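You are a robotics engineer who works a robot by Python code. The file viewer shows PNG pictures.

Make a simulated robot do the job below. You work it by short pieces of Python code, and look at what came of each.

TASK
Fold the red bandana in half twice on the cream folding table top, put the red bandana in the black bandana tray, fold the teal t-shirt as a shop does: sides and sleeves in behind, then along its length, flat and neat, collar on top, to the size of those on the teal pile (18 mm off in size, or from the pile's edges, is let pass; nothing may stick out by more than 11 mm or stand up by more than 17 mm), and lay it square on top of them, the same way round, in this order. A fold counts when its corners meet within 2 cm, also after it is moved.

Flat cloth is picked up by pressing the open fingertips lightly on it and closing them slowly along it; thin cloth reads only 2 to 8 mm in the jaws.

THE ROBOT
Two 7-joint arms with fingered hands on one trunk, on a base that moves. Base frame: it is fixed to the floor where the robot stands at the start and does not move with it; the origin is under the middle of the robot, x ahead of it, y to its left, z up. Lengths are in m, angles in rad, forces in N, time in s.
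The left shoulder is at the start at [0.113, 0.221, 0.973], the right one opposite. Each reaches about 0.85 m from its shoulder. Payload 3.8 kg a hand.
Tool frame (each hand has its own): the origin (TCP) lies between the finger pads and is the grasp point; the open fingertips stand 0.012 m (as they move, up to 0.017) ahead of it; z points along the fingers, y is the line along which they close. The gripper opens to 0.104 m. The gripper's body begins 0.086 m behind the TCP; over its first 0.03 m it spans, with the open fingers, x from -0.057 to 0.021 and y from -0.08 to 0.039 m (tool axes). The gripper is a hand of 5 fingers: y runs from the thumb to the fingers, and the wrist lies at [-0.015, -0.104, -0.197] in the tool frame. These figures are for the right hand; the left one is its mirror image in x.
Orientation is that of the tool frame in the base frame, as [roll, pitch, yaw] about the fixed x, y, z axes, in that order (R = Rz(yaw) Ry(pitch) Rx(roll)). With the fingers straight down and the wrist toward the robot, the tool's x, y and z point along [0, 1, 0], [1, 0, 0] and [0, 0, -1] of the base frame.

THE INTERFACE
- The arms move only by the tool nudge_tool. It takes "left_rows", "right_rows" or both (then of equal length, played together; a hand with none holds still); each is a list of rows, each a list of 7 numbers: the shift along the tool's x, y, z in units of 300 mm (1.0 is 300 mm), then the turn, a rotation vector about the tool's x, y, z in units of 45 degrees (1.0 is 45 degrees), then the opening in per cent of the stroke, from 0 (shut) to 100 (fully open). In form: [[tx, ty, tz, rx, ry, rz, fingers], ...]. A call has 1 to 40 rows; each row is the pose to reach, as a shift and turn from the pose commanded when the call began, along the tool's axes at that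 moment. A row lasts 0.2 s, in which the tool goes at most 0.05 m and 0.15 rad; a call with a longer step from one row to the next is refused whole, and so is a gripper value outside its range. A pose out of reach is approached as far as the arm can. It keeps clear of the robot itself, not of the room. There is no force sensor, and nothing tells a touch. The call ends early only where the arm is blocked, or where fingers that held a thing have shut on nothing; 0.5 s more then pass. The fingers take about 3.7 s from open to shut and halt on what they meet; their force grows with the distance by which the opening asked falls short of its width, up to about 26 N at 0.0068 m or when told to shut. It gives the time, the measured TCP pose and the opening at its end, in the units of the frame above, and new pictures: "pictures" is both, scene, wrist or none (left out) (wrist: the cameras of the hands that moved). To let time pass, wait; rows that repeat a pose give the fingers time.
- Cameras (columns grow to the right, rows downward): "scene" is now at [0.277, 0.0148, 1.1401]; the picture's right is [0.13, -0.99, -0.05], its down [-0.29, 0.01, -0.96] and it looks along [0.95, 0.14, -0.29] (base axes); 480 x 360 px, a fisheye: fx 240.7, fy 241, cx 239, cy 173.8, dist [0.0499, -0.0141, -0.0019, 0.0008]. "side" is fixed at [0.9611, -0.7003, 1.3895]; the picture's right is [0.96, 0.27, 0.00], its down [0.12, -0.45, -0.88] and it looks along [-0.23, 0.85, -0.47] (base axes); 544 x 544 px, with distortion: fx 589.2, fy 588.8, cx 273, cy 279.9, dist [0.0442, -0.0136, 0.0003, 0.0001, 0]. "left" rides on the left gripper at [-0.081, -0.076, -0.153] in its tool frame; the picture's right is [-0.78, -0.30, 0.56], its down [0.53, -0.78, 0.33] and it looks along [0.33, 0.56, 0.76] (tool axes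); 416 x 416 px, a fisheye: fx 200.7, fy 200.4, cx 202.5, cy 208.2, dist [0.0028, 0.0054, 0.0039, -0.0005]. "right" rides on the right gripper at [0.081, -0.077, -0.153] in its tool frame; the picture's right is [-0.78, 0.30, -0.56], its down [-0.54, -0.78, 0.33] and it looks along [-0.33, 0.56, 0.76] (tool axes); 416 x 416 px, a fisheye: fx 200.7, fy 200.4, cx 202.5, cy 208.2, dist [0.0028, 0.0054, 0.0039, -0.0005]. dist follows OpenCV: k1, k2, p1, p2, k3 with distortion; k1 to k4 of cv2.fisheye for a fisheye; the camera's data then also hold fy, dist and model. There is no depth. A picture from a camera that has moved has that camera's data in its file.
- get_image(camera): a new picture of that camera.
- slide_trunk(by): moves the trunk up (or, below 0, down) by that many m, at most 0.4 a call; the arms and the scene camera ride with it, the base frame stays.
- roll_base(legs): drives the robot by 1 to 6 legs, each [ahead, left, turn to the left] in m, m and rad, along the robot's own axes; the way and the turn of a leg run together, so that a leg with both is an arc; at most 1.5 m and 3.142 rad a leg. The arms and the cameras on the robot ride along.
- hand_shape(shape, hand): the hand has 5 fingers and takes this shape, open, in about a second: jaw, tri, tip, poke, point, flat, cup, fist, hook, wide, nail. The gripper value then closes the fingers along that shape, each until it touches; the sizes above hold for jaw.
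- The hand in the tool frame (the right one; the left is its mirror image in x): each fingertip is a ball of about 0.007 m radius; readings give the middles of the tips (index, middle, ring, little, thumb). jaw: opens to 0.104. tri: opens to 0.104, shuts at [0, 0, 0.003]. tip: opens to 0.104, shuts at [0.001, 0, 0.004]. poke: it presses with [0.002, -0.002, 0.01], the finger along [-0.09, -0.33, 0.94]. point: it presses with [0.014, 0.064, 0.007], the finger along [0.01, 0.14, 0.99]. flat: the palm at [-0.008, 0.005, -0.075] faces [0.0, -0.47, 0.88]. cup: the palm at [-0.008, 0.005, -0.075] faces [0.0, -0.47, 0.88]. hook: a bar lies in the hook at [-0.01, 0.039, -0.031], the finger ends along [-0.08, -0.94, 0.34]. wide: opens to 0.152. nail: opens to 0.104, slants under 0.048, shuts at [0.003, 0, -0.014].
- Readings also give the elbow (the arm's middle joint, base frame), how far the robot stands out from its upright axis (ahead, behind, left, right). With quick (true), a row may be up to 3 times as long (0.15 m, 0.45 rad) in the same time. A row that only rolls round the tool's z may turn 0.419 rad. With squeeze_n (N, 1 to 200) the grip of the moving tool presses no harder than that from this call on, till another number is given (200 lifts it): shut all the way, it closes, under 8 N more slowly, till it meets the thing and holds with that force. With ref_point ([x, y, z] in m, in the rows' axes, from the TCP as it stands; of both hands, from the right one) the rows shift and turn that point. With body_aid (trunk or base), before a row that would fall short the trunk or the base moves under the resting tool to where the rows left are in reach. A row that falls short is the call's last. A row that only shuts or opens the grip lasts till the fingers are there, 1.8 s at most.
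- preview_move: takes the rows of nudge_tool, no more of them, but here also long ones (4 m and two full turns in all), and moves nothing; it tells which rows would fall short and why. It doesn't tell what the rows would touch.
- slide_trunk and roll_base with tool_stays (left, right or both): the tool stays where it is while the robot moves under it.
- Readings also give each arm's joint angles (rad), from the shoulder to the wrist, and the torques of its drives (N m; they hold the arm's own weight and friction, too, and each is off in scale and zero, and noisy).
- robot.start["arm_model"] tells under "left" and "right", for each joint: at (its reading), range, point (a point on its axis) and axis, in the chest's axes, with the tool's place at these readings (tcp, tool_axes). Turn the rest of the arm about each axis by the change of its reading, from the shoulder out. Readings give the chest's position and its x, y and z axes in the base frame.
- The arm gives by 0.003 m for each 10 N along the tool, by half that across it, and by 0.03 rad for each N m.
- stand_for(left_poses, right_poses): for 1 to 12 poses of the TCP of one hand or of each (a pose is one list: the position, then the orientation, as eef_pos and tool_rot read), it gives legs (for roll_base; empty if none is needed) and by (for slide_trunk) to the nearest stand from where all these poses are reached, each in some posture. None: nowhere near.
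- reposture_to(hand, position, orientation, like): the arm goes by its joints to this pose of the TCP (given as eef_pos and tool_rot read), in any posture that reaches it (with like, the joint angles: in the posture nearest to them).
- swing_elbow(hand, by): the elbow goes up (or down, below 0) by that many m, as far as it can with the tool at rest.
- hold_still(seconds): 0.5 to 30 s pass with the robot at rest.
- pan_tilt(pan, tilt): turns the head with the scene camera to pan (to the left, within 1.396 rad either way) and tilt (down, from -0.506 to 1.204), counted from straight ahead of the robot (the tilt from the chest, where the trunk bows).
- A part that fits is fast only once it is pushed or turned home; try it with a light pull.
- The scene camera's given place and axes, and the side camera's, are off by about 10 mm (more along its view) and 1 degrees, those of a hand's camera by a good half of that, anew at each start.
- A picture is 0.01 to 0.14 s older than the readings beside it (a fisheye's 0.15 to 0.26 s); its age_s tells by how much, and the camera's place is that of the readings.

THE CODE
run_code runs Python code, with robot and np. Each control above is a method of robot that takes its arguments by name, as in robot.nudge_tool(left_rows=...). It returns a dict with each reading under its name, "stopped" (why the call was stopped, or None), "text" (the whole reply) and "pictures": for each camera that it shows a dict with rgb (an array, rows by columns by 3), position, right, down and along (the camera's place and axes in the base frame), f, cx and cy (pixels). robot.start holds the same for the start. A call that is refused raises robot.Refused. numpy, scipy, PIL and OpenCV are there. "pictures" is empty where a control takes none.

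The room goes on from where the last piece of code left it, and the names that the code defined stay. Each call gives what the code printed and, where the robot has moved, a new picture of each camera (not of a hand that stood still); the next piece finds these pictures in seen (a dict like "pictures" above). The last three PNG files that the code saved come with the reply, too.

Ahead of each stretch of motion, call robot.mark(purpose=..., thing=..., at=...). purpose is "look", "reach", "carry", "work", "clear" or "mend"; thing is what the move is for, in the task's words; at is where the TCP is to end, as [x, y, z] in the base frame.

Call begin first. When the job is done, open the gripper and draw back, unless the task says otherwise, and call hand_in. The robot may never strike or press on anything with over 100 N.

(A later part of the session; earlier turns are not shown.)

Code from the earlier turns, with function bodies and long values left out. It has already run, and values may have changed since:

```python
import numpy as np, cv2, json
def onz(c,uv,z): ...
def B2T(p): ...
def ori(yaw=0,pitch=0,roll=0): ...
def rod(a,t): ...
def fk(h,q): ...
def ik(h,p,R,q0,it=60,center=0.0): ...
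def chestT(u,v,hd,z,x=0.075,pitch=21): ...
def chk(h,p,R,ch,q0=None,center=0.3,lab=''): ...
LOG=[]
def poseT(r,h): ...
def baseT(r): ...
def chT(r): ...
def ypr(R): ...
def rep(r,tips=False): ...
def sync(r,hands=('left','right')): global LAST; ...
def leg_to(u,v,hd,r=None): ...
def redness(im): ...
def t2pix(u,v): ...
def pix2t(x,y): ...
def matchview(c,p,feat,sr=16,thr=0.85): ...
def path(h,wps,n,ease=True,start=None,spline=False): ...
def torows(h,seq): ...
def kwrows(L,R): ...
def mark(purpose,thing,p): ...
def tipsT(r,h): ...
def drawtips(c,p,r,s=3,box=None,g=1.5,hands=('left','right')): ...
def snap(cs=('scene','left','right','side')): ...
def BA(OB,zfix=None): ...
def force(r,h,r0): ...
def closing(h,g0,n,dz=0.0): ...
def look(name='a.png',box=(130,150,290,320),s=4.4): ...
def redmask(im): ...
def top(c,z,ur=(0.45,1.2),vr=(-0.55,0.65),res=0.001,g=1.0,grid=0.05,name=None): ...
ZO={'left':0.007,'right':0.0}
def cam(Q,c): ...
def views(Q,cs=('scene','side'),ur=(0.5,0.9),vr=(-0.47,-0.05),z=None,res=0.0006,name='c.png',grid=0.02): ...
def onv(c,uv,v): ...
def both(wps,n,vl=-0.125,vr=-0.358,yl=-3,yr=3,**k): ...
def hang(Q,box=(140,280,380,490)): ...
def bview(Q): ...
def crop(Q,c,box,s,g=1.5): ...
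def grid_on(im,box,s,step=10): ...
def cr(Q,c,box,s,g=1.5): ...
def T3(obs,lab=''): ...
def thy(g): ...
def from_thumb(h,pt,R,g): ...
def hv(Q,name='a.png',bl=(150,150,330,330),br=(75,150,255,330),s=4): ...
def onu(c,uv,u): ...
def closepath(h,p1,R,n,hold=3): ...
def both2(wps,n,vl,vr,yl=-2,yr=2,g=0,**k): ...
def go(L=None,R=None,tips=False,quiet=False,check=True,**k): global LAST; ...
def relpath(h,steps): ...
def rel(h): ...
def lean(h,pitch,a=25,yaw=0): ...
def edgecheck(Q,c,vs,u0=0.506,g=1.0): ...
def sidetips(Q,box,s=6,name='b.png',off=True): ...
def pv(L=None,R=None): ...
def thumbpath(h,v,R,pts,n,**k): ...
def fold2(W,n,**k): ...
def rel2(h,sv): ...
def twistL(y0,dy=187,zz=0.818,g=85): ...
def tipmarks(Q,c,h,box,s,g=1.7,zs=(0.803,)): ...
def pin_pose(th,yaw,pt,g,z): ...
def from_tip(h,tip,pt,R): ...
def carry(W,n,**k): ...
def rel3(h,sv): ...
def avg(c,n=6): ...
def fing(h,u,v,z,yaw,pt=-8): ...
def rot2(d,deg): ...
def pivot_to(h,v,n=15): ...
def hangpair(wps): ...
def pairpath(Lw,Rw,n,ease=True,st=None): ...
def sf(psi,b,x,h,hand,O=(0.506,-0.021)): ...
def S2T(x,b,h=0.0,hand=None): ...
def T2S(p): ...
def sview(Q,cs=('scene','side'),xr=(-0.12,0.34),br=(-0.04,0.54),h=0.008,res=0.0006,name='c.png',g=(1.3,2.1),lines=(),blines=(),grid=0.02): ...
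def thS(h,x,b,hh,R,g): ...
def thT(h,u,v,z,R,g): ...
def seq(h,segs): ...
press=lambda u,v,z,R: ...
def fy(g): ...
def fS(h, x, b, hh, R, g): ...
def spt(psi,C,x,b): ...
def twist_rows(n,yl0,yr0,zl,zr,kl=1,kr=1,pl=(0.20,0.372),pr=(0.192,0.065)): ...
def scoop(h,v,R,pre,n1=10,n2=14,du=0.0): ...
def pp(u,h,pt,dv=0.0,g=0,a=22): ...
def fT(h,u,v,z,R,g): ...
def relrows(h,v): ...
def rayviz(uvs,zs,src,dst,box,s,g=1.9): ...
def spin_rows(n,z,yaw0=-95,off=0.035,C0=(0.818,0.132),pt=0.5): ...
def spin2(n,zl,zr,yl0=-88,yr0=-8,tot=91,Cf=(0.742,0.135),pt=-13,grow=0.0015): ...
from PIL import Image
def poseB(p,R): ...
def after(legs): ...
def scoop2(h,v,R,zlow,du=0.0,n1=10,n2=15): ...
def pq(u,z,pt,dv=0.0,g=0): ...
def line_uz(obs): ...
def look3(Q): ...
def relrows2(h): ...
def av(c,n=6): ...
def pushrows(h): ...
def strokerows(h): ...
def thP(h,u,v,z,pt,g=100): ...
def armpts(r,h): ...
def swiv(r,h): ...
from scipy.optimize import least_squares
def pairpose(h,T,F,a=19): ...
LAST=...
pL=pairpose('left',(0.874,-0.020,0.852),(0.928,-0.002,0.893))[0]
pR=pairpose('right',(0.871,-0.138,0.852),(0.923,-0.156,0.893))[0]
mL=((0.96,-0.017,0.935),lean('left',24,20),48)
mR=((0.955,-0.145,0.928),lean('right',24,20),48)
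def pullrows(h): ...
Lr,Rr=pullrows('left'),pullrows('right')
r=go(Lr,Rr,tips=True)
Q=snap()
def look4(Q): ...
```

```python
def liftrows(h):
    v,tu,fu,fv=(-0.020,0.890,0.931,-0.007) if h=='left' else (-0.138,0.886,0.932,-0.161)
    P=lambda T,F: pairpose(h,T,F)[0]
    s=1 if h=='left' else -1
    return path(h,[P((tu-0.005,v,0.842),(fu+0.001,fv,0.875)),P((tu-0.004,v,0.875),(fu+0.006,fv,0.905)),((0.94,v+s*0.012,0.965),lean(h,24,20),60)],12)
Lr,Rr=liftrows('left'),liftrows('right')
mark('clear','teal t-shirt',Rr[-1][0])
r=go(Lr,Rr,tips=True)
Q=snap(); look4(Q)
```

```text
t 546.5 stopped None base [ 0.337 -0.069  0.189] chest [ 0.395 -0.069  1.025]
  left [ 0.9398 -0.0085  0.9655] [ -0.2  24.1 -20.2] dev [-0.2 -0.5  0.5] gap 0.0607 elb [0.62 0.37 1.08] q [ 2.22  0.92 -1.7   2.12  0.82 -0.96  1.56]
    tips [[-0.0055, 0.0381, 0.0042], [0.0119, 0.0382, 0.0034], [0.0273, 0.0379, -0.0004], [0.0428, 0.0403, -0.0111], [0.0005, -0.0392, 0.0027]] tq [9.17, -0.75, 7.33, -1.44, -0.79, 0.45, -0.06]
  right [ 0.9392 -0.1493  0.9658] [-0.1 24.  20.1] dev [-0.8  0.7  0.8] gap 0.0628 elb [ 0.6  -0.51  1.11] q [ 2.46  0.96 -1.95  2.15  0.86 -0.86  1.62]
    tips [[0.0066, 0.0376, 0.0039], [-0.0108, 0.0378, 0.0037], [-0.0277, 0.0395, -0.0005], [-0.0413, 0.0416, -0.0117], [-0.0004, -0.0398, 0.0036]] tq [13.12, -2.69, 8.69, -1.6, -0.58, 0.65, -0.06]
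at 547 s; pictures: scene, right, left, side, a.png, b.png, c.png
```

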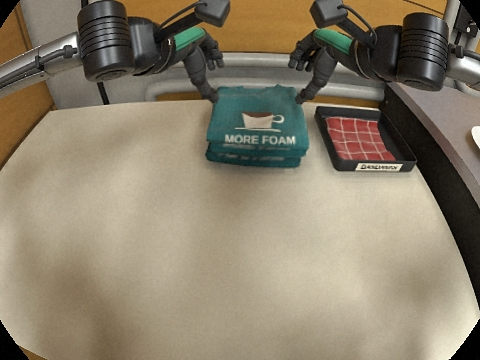

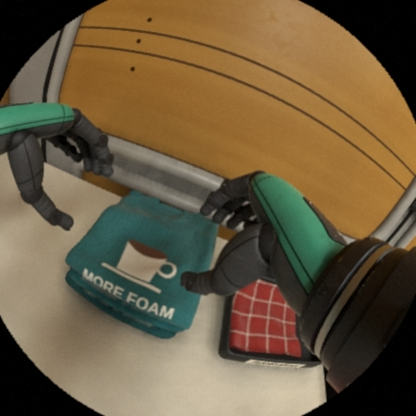

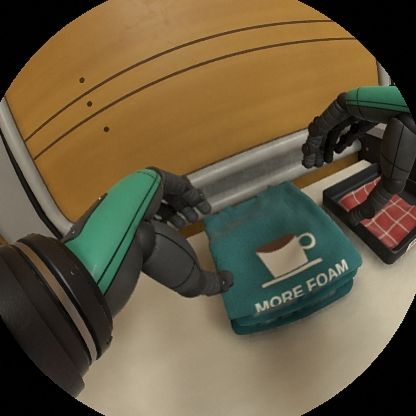

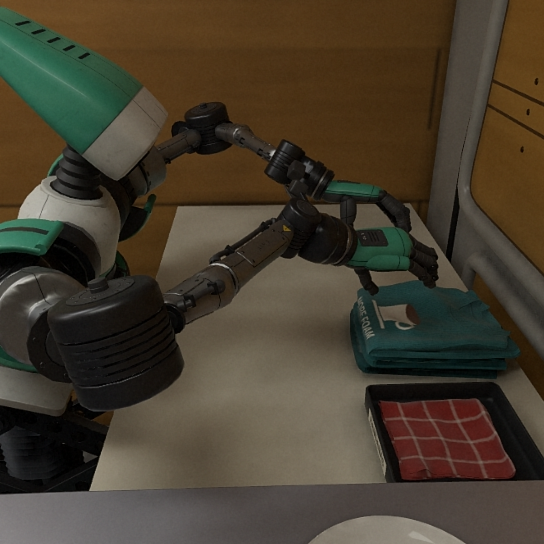

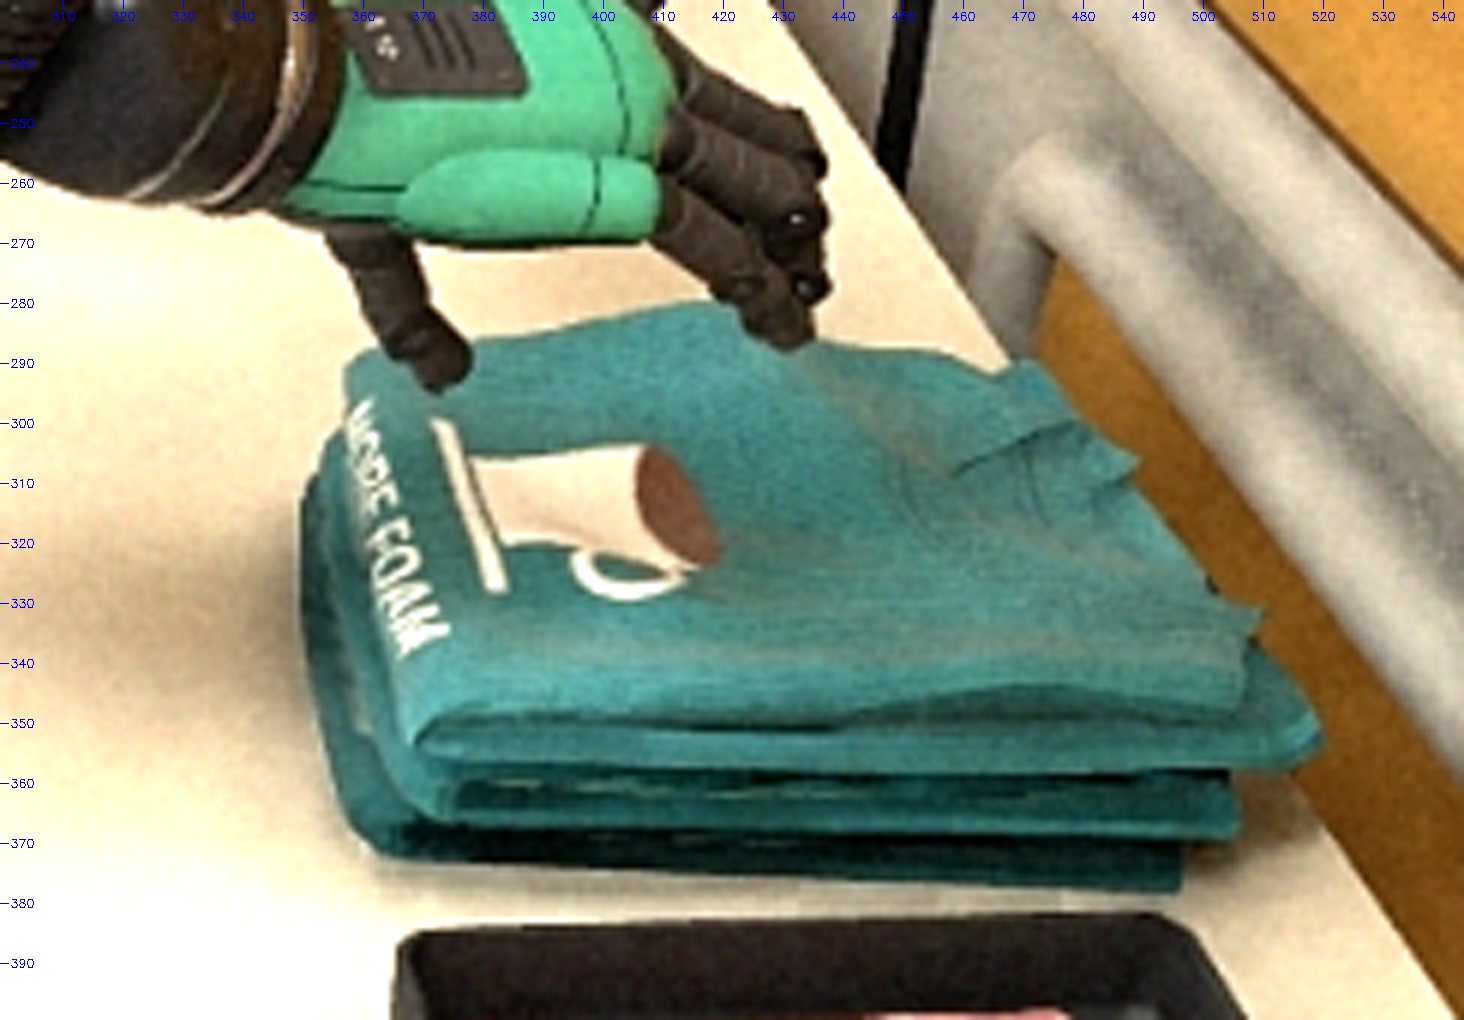

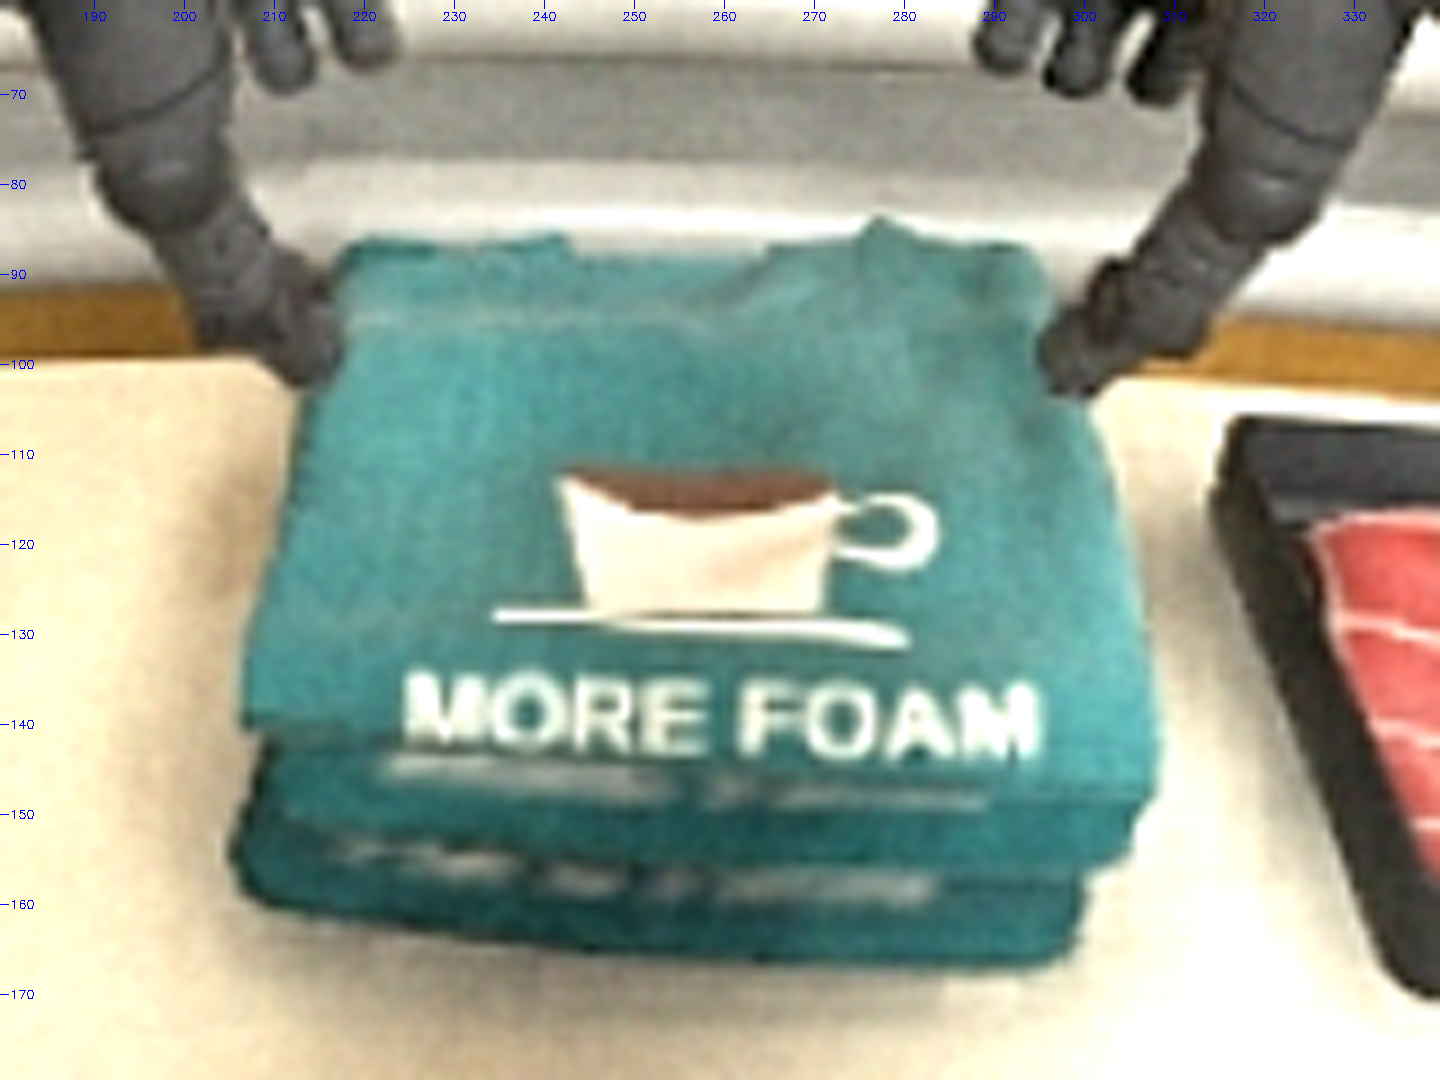

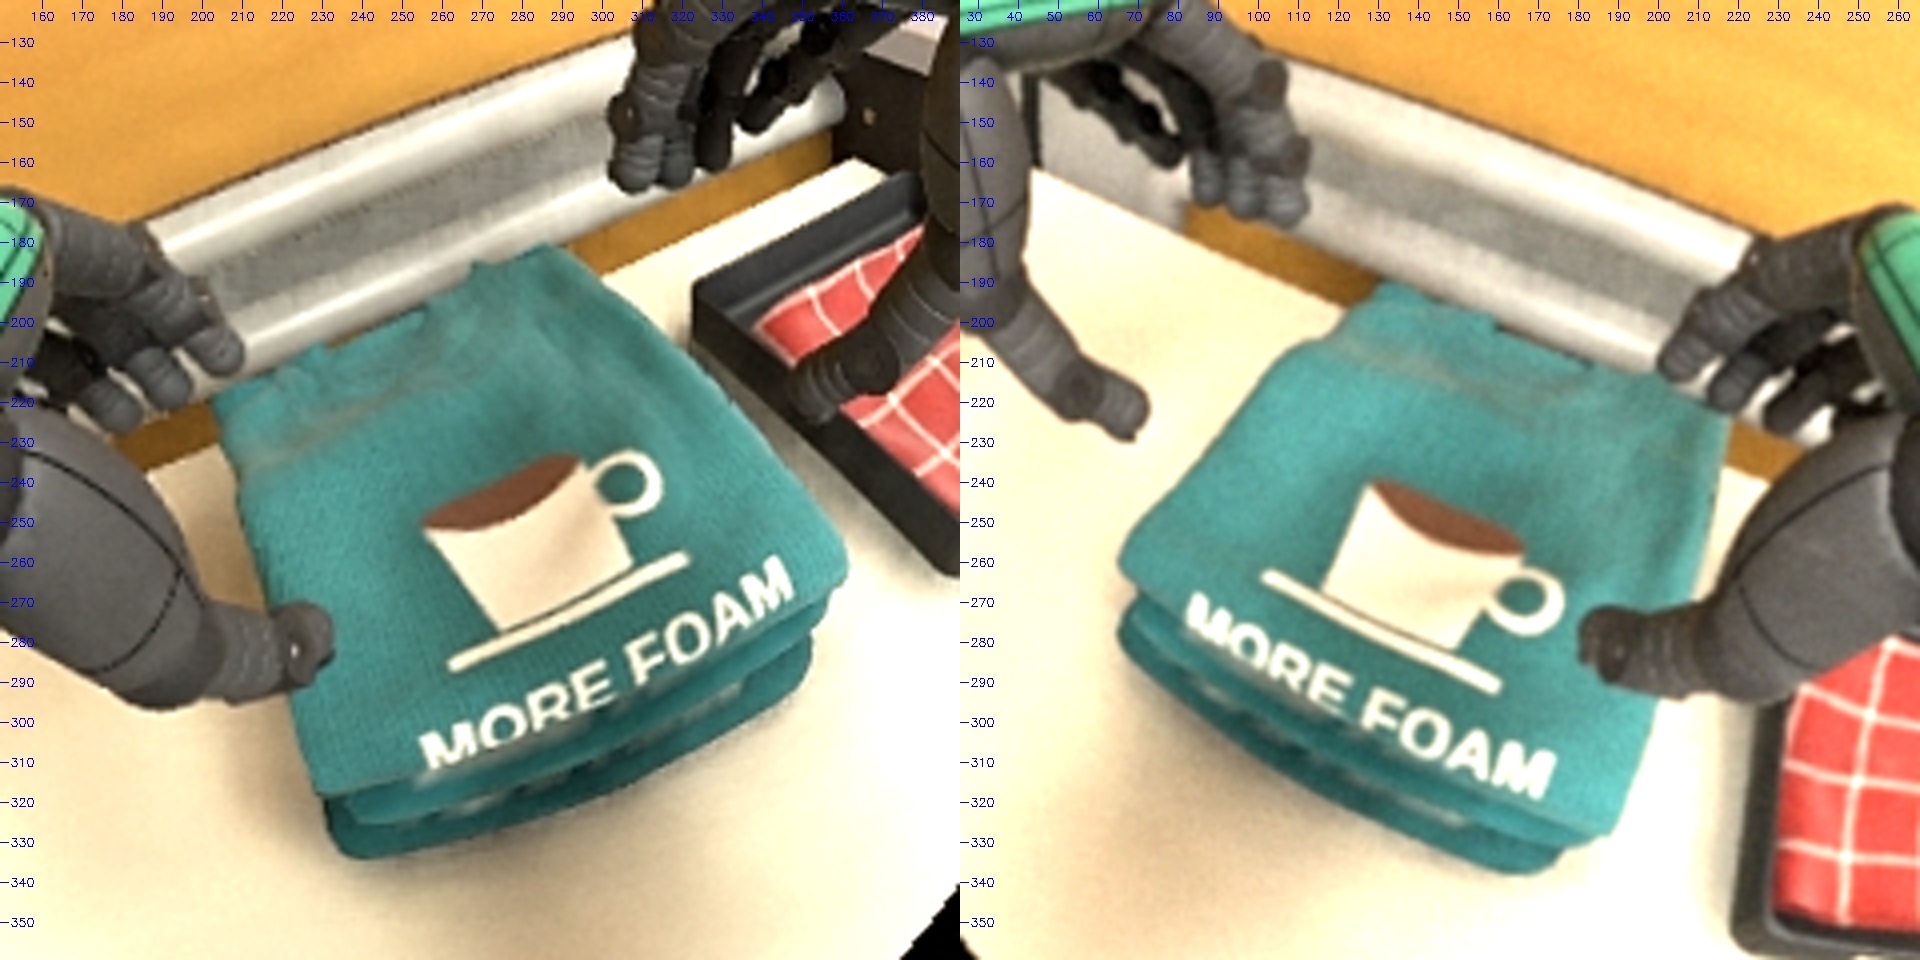

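```python
Qz={c:dict(Q[c]) for c in Q}
for c in Q: Qz[c]['rgb']=av(c,5)
Image.fromarray(np.hstack([cr(Qz,'left',(195,170,315,250),8,2.4),cr(Qz,'right',(105,180,225,260),8,2.6)])).save('a.png')
Image.fromarray(cr(Qz,'side',(430,272,530,385),11,3.0)).save('b.png')
cl,crr,cs,cd=[cam(Q,c) for c in ('left','right','scene','side')]
for uv in [(357,292),(362,287.5),(385,285.5),(400,282.5),(416,279.5),(437,286.5),(455,288.5),(463,291.5),(471,289.5)]: print(uv,np.round(onv(cd,uv,0.002),4))
T3([(cl,(255,251)),(crr,(127.5,240)),(cs,(241.5,112.5))],'cup L'); T3([(cl,(295.5,234.5)),(crr,(166.5,257.5)),(cs,(272.5,114.5)),(cd,(419.5,323))],'cup R')
T3([(cl,(262,286)),(crr,(101.5,263)),(cs,(234.5,128)),(cd,(372.5,300))],'saucer L'); T3([(cl,(320.5,258.5)),(crr,(160,291)),(cs,(280,130.5)),(cd,(382.5,327.5))],'saucer R')
T3([(cs,(308,148)),(cd,(368,353.5))],'my R spine'); T3([(cs,(206.3,140)),(cd,(357,293)),(cl,(229,317.5)),(crr,(65.5,262))],'my L spine')
for uv in [(207,140.5),(225,143),(255,144.5),(285,147.5),(305,148.5)]: print('mine',uv,B2T(onz(cs,uv,0.845)).round(4))
for uv in [(211,150),(232,153),(260,155),(290,156),(303,156)]: print('top',uv,B2T(onz(cs,uv,0.823)).round(4))
for uv in [(208,159.5),(232,163.5),(260,166),(290,167)]: print('bot',uv,B2T(onz(cs,uv,0.803)).round(4))
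```

```text
(357, 292) [0.907  0.002  0.8594]
(362, 287.5) [0.9156 0.002  0.8687]
(385, 285.5) [0.9576 0.002  0.8722]
(400, 282.5) [0.9845 0.002  0.878 ]
(416, 279.5) [1.0132 0.002  0.8838]
(437, 286.5) [1.0536 0.002  0.8687]
(455, 288.5) [1.0874 0.002  0.864 ]
(463, 291.5) [1.1031 0.002  0.8574]
(471, 289.5) [1.1173 0.002  0.8614]
cup L [ 0.9927 -0.0545  0.8592] [array([-1. , -0.9]), array([-0.5,  1.3]), array([ 0.4, -0.2])]
cup R [ 0.9884 -0.1193  0.8623] [array([-1.5, -2. ]), array([-1.7,  1.1]), array([ 0.7, -1.7]), array([-1.7,  2.3])]
saucer L [ 0.9282 -0.0425  0.8668] [array([-0.2, -0.8]), array([-2.2,  1.4]), array([ 0.6, -0.7]), array([0.7, 0.4])]
saucer R [ 0.9287 -0.1277  0.8628] [array([ 0.4, -1.2]), array([-2.4,  1.1]), array([ 0.4, -0.8]), array([0.4, 0.7])]
my R spine [ 0.8961 -0.1778  0.8476] [array([-0.1, -0.3]), array([-0.3,  0.3])]
my L spine [0.9104 0.0093 0.852 ] [array([ 0.8, -0.7]), array([0.9, 0.6]), array([ 0.1, -0.1]), array([-2.4,  0.6])]
mine (207, 140.5) [0.9154 0.0107 0.845 ]
mine (225, 143) [ 0.9082 -0.024   0.845 ]
mine (255, 144.5) [ 0.9049 -0.0798  0.845 ]
mine (285, 147.5) [ 0.898 -0.135  0.845]
mine (305, 148.5) [ 0.8966 -0.1728  0.845 ]
top (211, 150) [0.9133 0.0046 0.823 ]
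top (232, 153) [ 0.905  -0.0367  0.823 ]
top (260, 155) [ 0.9004 -0.0901  0.823 ]
top (290, 156) [ 0.8992 -0.1478  0.823 ]
top (303, 156) [ 0.9    -0.1737  0.823 ]
bot (208, 159.5) [0.9074 0.0117 0.803 ]
bot (232, 163.5) [ 0.8968 -0.0366  0.803 ]
bot (260, 166) [ 0.8909 -0.0909  0.803 ]
bot (290, 167) [ 0.8894 -0.1495  0.803 ]
at 547 s; pictures: a.png, b.png
```

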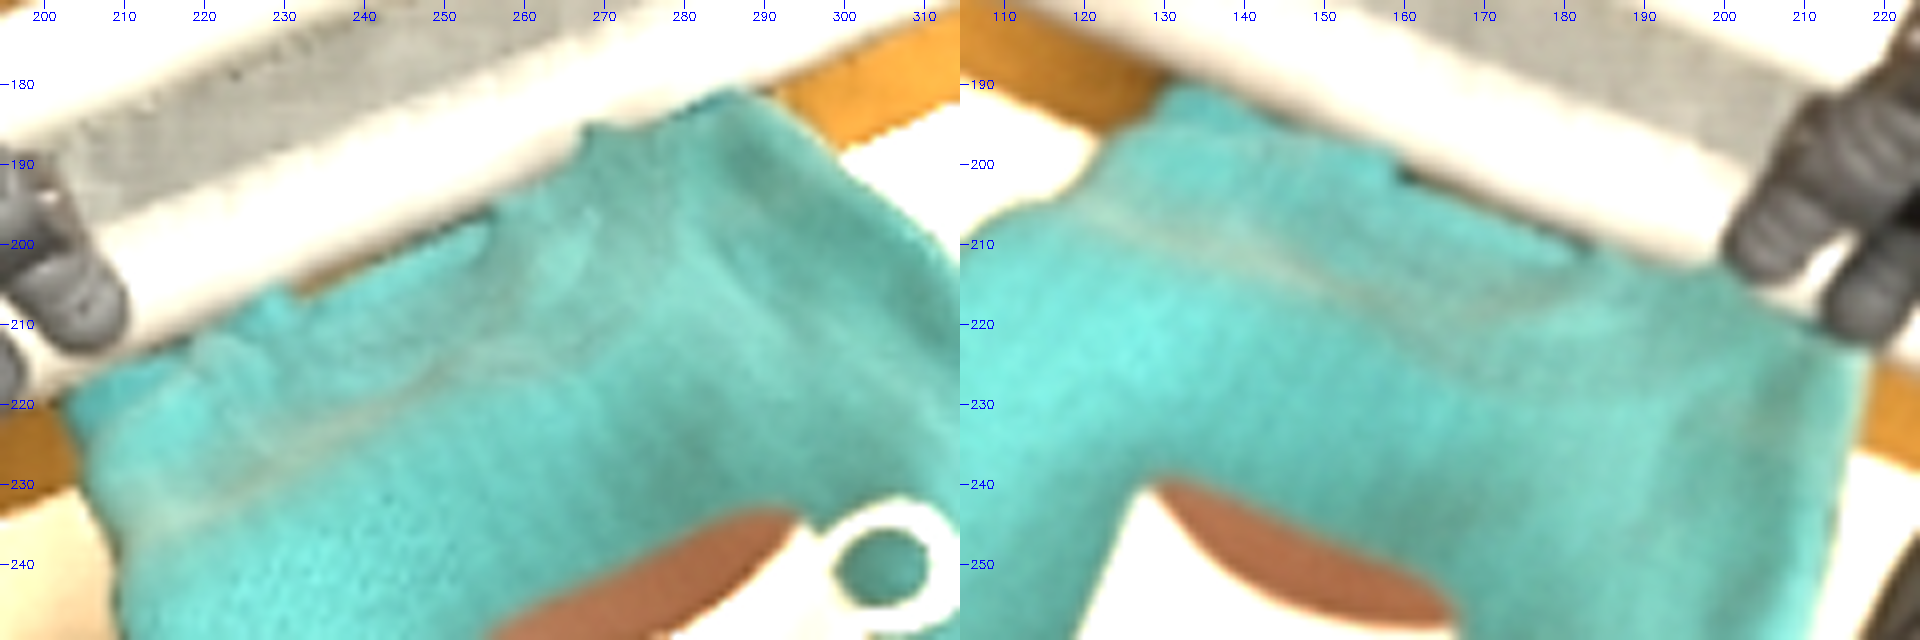

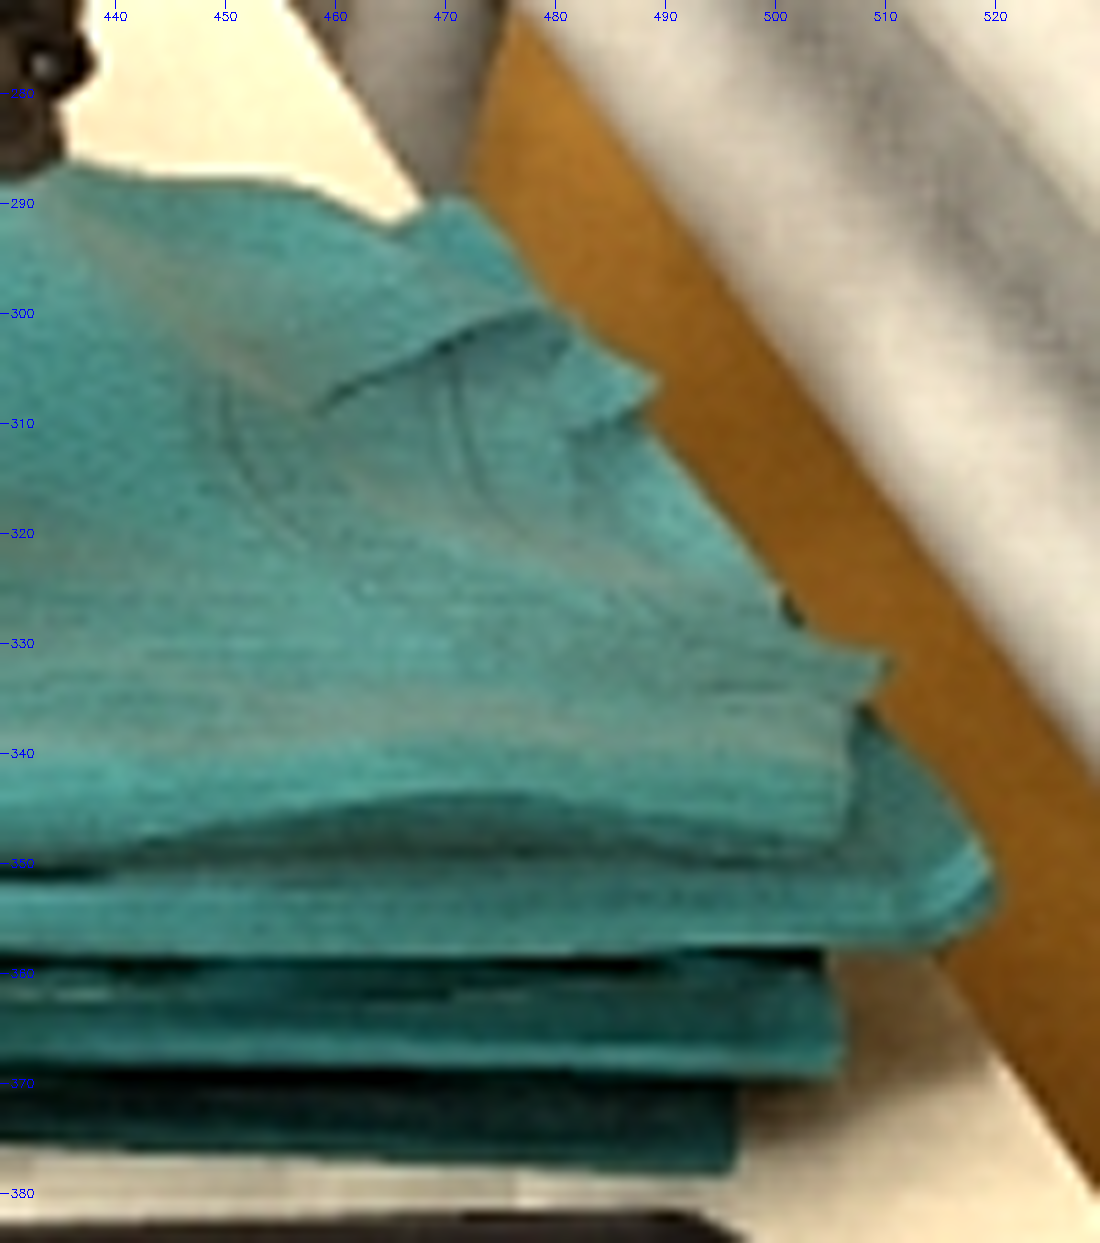

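```python
def smooth(h):
    v,ue,z=(-0.026,1.092,0.8685) if h=='left' else (-0.142,1.098,0.8675)
    R=lean(h,-12,19)
    return seq(h,[([fT(h,0.945,v,0.90,lean(h,-6,19),96),fT(h,0.958,v,z+0.002,R,100)],10,True),([fT(h,0.975,v,z,R,100),fT(h,ue,v,z-0.001,R,100)],18,False),
                  ([fT(h,ue+0.006,v,z+0.015,R,100),fT(h,ue,v,0.925,lean(h,-8,20),100)],6,True)])
Lr,Rr=smooth('left'),smooth('right')
mark('work','teal t-shirt',Rr[27][0])
r=go(Lr,Rr,tips=True)
Q=snap(); look3(Q)
```

```text
t 553.8 stopped None base [ 0.337 -0.069  0.189] chest [ 0.396 -0.069  1.023]
  left [ 1.0335 -0.0242  0.9445] [  0.2  -7.9 -19.9] dev [-0.6  0.4  0.6] gap 0.098 elb [0.7  0.26 1.08] q [ 2.15  0.46 -1.62  1.2   1.62 -1.14  0.91]
    tips [[-0.0059, 0.0578, 0.0032], [0.0111, 0.058, 0.0036], [0.0277, 0.06, 0.0002], [0.0433, 0.0572, -0.0187], [0.0, -0.0594, 0.0012]] tq [13.11, -0.84, 6.95, -1.25, -0.08, 0.59, -0.08]
  right [ 1.0395 -0.143   0.937 ] [ 0.2 -8.1 20. ] dev [-0.6  0.4  0.1] gap 0.1036 elb [ 0.69 -0.41  1.1 ] q [ 2.27  0.51 -1.84  1.21  1.8  -1.03  0.83]
    tips [[0.0058, 0.0581, 0.0026], [-0.0105, 0.0585, 0.0043], [-0.0264, 0.0602, 0.0011], [-0.0427, 0.0567, -0.0192], [-0.0001, -0.0589, 0.0021]] tq [19.12, 0.34, 8.28, -1.54, -0.06, 1.07, -0.08]
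at 554 s; pictures: scene, right, left, side, a.png, b.png, c.png
```

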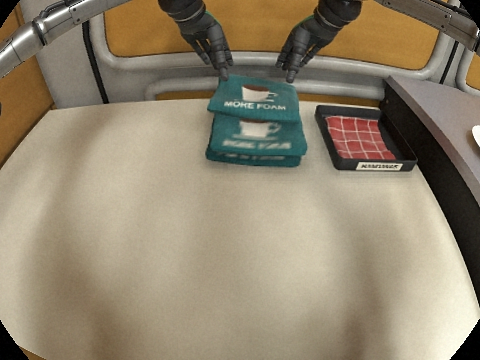

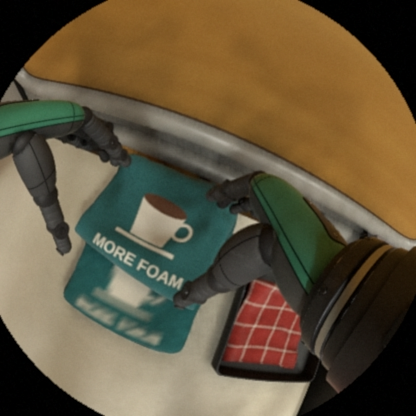

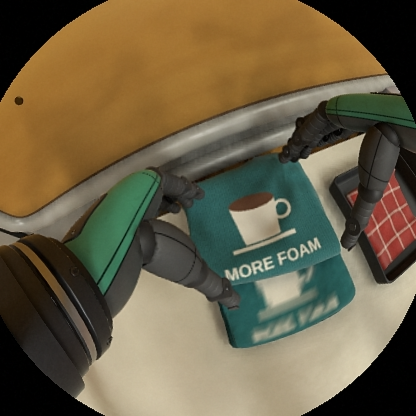

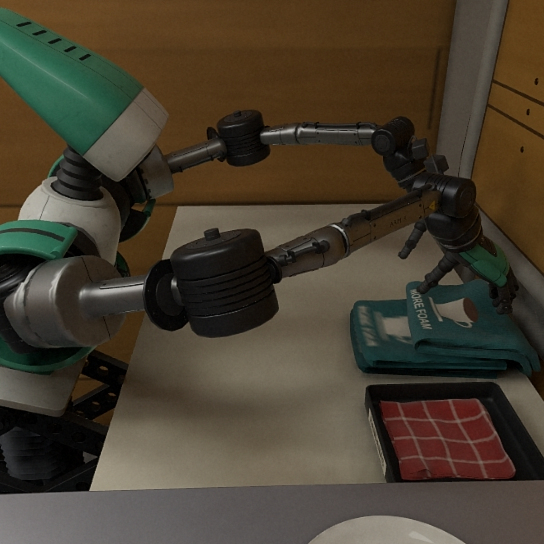

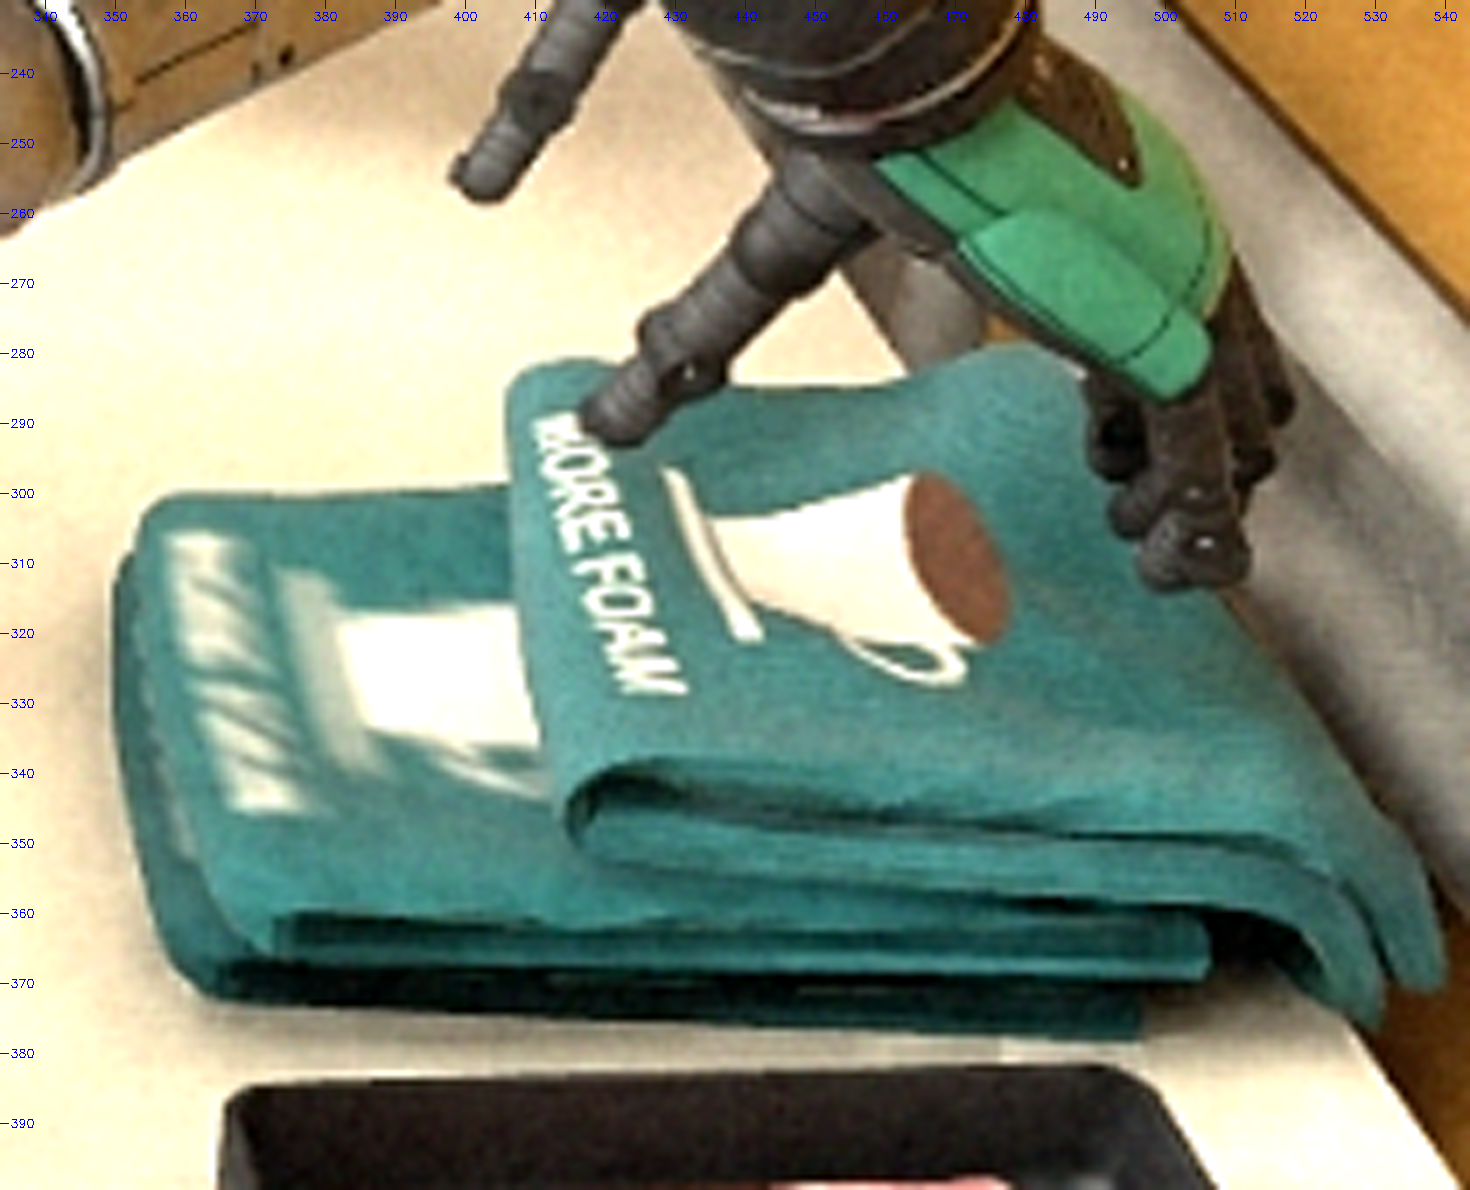

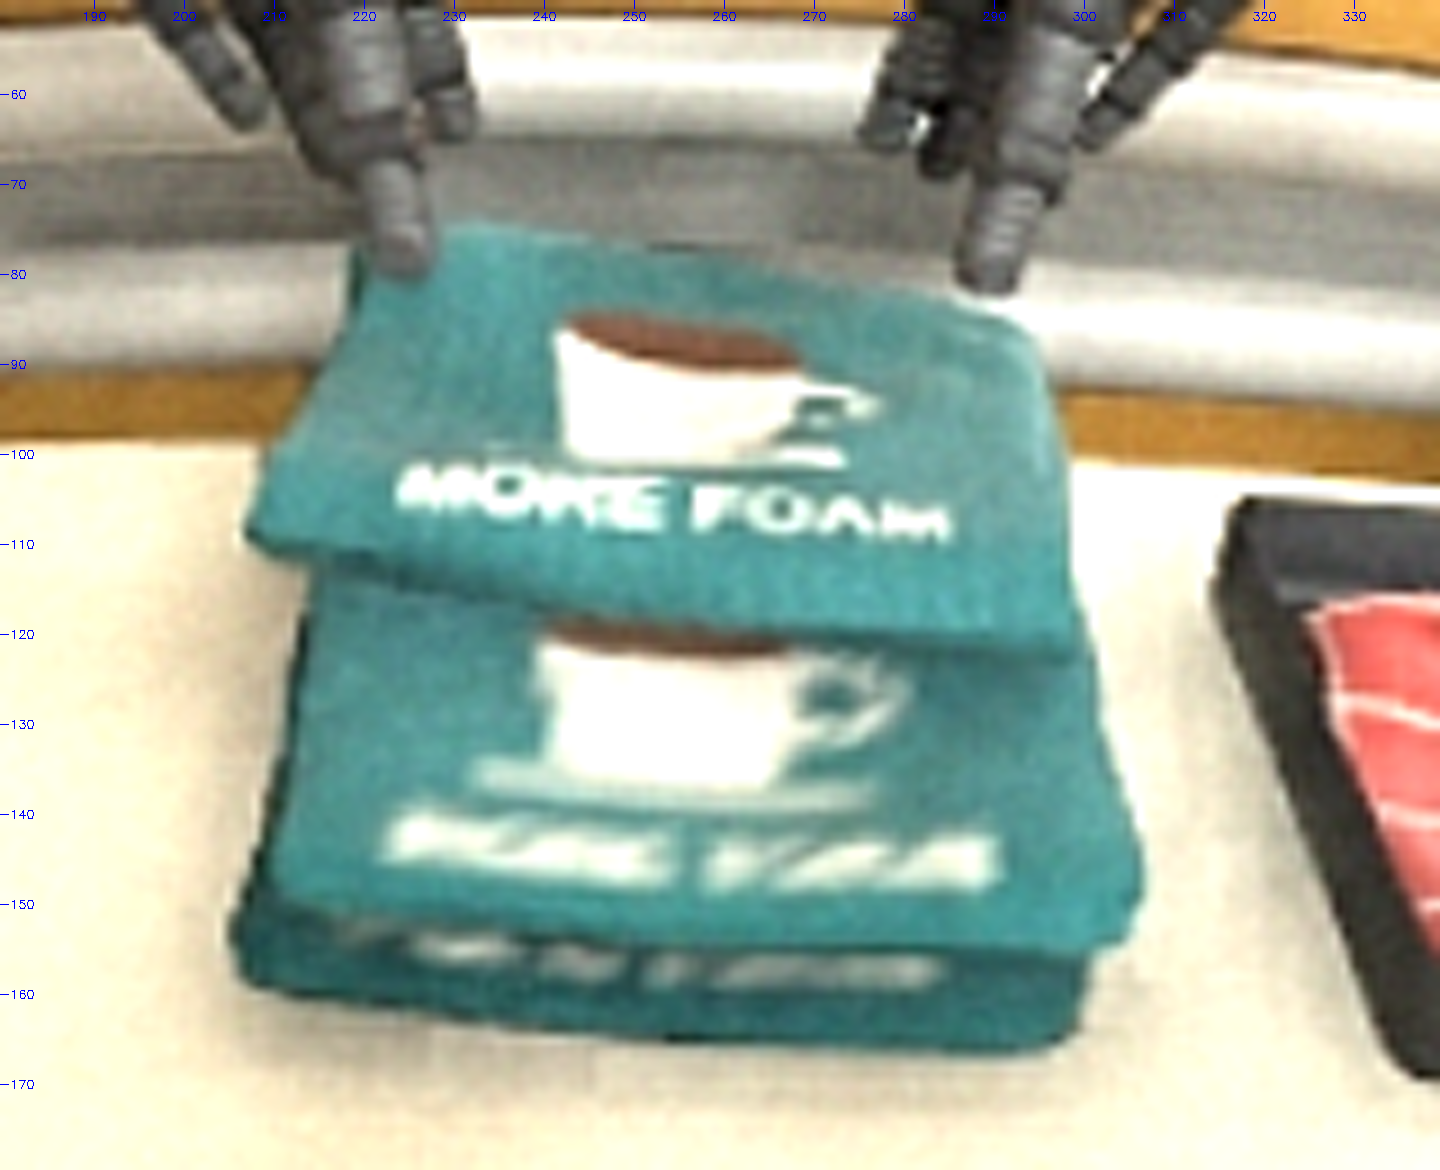

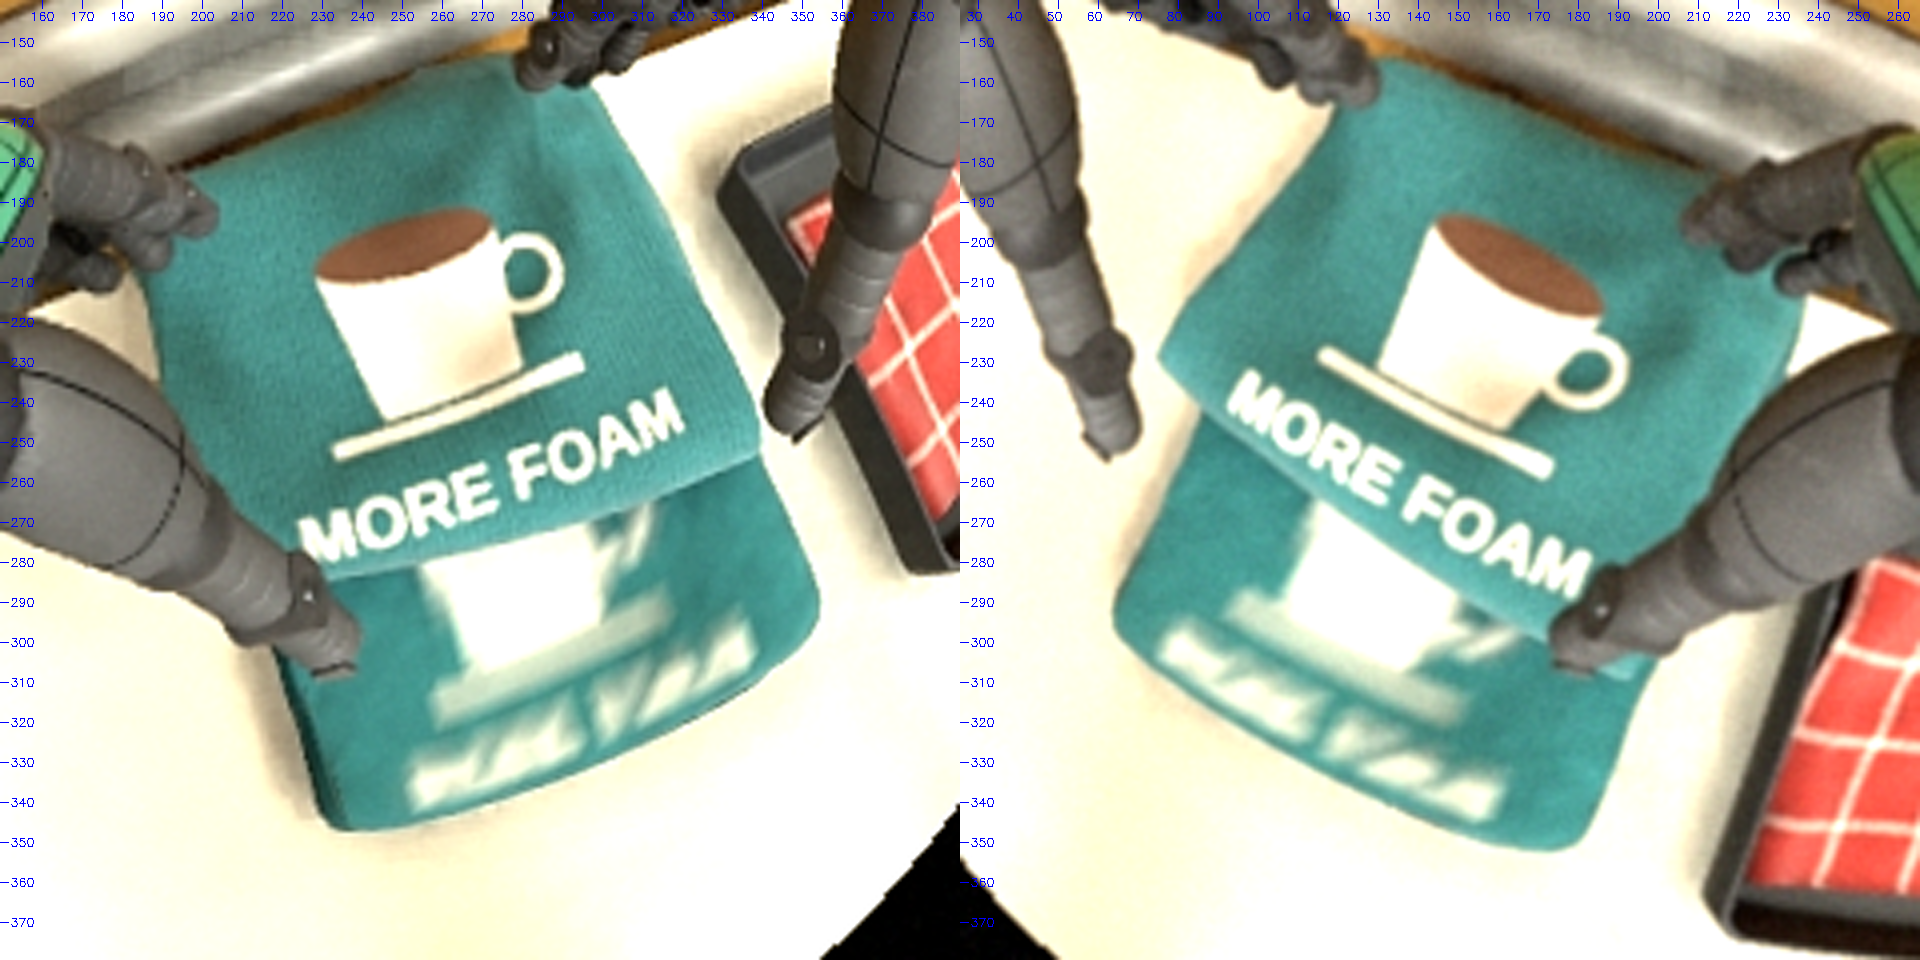

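```python
cl,crr,cs,cd=[cam(Q,c) for c in ('left','right','scene','side')]
def prn(Q,o):
    cl,crr,cs,cd=[cam(Q,c) for c in ('left','right','scene','side')]; C=dict(l=cl,r=crr,s=cs,d=cd)
    return {k:T3([(C[a],uv) for a,uv in v.items()],k) for k,v in o.items()}
M=prn(Q,{'cup L':dict(l=(228.5,208),r=(144,195),s=(241.3,86.5),d=(465,297.5)),'cup R':dict(l=(273.5,195.5),r=(186,217),s=(268.5,90),d=(475,321.5)),
 'saucer L':dict(l=(233,253),r=(115.5,227.5),d=(429,297)),'saucer R':dict(l=(295,229.5),r=(173,257),d=(441,321),s=(273,100.5)),
 'M bottom L':dict(l=(228,281),r=(92,241),s=(223.5,106),d=(410.5,290)),'M bottom R':dict(l=(320.5,246),r=(181,289),s=(285,110),d=(423,328.5)),
 'spine R':dict(l=(339.5,252),r=(192,308),s=(298.5,121.5),d=(414.5,347)),'spine L':dict(r=(75,228.5),s=(207,108.5),d=(406,286))})
for uv in [(539,368),(530,376),(515,349),(430,338),(470,344),(414.5,347)]: print(uv,np.round(onv(cd,uv,-0.185),4))
for uv in [(406,286),(416,280.5),(440,284.5),(462,284),(478,279)]: print(uv,np.round(onv(cd,uv,0.008),4))
for uv in [(211,149.5),(232,152.5),(260,154.5),(290,155.5),(303,155.5)]: print('top',uv,B2T(onz(cs,uv,0.823)).round(4))
```

```text
cup L [ 1.0849 -0.0543  0.8742] [array([-2.9, -0.5]), array([-0.6,  1.6]), array([ 1. , -1.2]), array([-0.7,  1.3])]
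cup R [ 1.081  -0.1191  0.8669] [array([-3., -2.]), array([-0.9,  2.1]), array([ 1.2, -0.6]), array([-1.1,  0.5])]
saucer L [ 1.0279 -0.0397  0.8709] [array([-1.1, -1.1]), array([-0.1,  1.9]), array([ 0.3, -0.2])]
saucer R [ 1.0235 -0.1229  0.871 ] [array([-1.8, -1.1]), array([-0.8,  1.2]), array([-0.8,  0.6]), array([ 0.8, -0.7])]
M bottom L [ 0.998  -0.0186  0.8714] [array([-3.5, -0.5]), array([-0.1,  1.6]), array([ 1.1, -1.1]), array([-0.8,  1. ])]
M bottom R [ 0.9889 -0.1452  0.8702] [array([-1.1, -0.8]), array([-2.2,  0.8]), array([ 1.1, -1.1]), array([-0.3,  1.2])]
spine R [ 0.9699 -0.1721  0.8547] [array([-2.2, -0.7]), array([-0.2,  1.6]), array([ 0.7, -0.8]), array([-0.6,  0.3])]
spine L [1.0032 0.0201 0.86  ] [array([-0.7,  0.9]), array([-0.1, -0.1]), array([0.8, 0.3])]
(539, 368) [ 1.1696 -0.185   0.8206]
(530, 376) [ 1.1585 -0.185   0.8051]
(515, 349) [ 1.1244 -0.185   0.8577]
(430, 338) [ 0.9887 -0.185   0.8804]
(470, 344) [ 1.0525 -0.185   0.8683]
(414.5, 347) [ 0.9665 -0.185   0.8641]
(406, 286) [0.9981 0.008  0.8673]
(416, 280.5) [1.0153 0.008  0.8785]
(440, 284.5) [1.0607 0.008  0.8695]
(462, 284) [1.1013 0.008  0.8699]
(478, 279) [1.1292 0.008  0.8799]
top (211, 149.5) [0.9123 0.0043 0.823 ]
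top (232, 152.5) [ 0.9041 -0.0368  0.823 ]
top (260, 154.5) [ 0.8995 -0.0899  0.823 ]
top (290, 155.5) [ 0.8982 -0.1472  0.823 ]
top (303, 155.5) [ 0.8991 -0.1729  0.823 ]
at 554 s; pictures: none, as the robot has not moved
```

```python
RD={h:lean(h,-12,19) for h in ('left','right')}
FP={'left':np.array([1.026,-0.018,0.8665]),'right':np.array([0.998,-0.136,0.8660])}
def drag0(h,d):
    u,v,z=FP[h]; R=RD[h]
    rows=seq(h,[([fT(h,u+0.008,v,0.905,R,100),fT(h,u,v,z,R,100)],10,True),([fT(h,u+d[0],v+d[1],z,R,100)],8,True)])
    FP[h]=FP[h]+[d[0],d[1],0]; return rows
Lr,Rr=drag0('left',(-0.038,-0.003)),drag0('right',(-0.034,-0.003))
mark('mend','teal t-shirt',(0.88,-0.085,0.88))
r=go(Lr,Rr,tips=True)
Q=snap(); look4(Q)
```

```text
t 558.4 stopped None base [ 0.337 -0.069  0.189] chest [ 0.396 -0.069  1.024]
  left [ 0.931  -0.0199  0.8892] [  0.2 -12.  -18.7] dev [-0.1 -0.2 -0.3] gap 0.0983 elb [0.67 0.32 1.07] q [ 2.16  0.7  -1.69  1.72  1.53 -1.13  1.2 ]
    tips [[-0.0059, 0.0578, 0.0032], [0.0115, 0.0598, 0.004], [0.0277, 0.06, 0.0002], [0.0433, 0.0572, -0.0187], [0.0, -0.0594, 0.0012]] tq [11.05, -1.29, 7.42, -1.22, -0.15, 0.46, -0.08]
  right [ 0.9063 -0.1399  0.8823] [  0.  -11.8  19.1] dev [-0.8  0.4  0.3] gap 0.1033 elb [ 0.64 -0.48  1.11] q [ 2.4   0.79 -1.97  1.86  1.63 -0.98  1.23]
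    tips [[0.0058, 0.0581, 0.0026], [-0.0105, 0.0585, 0.0043], [-0.028, 0.0595, -0.0007], [-0.0427, 0.0567, -0.0192], [-0.0001, -0.0589, 0.0021]] tq [14.97, -1.51, 8.52, -1.62, -0.01, 0.78, -0.14]
at 559 s; pictures: scene, right, left, side, a.png, b.png, c.png
```

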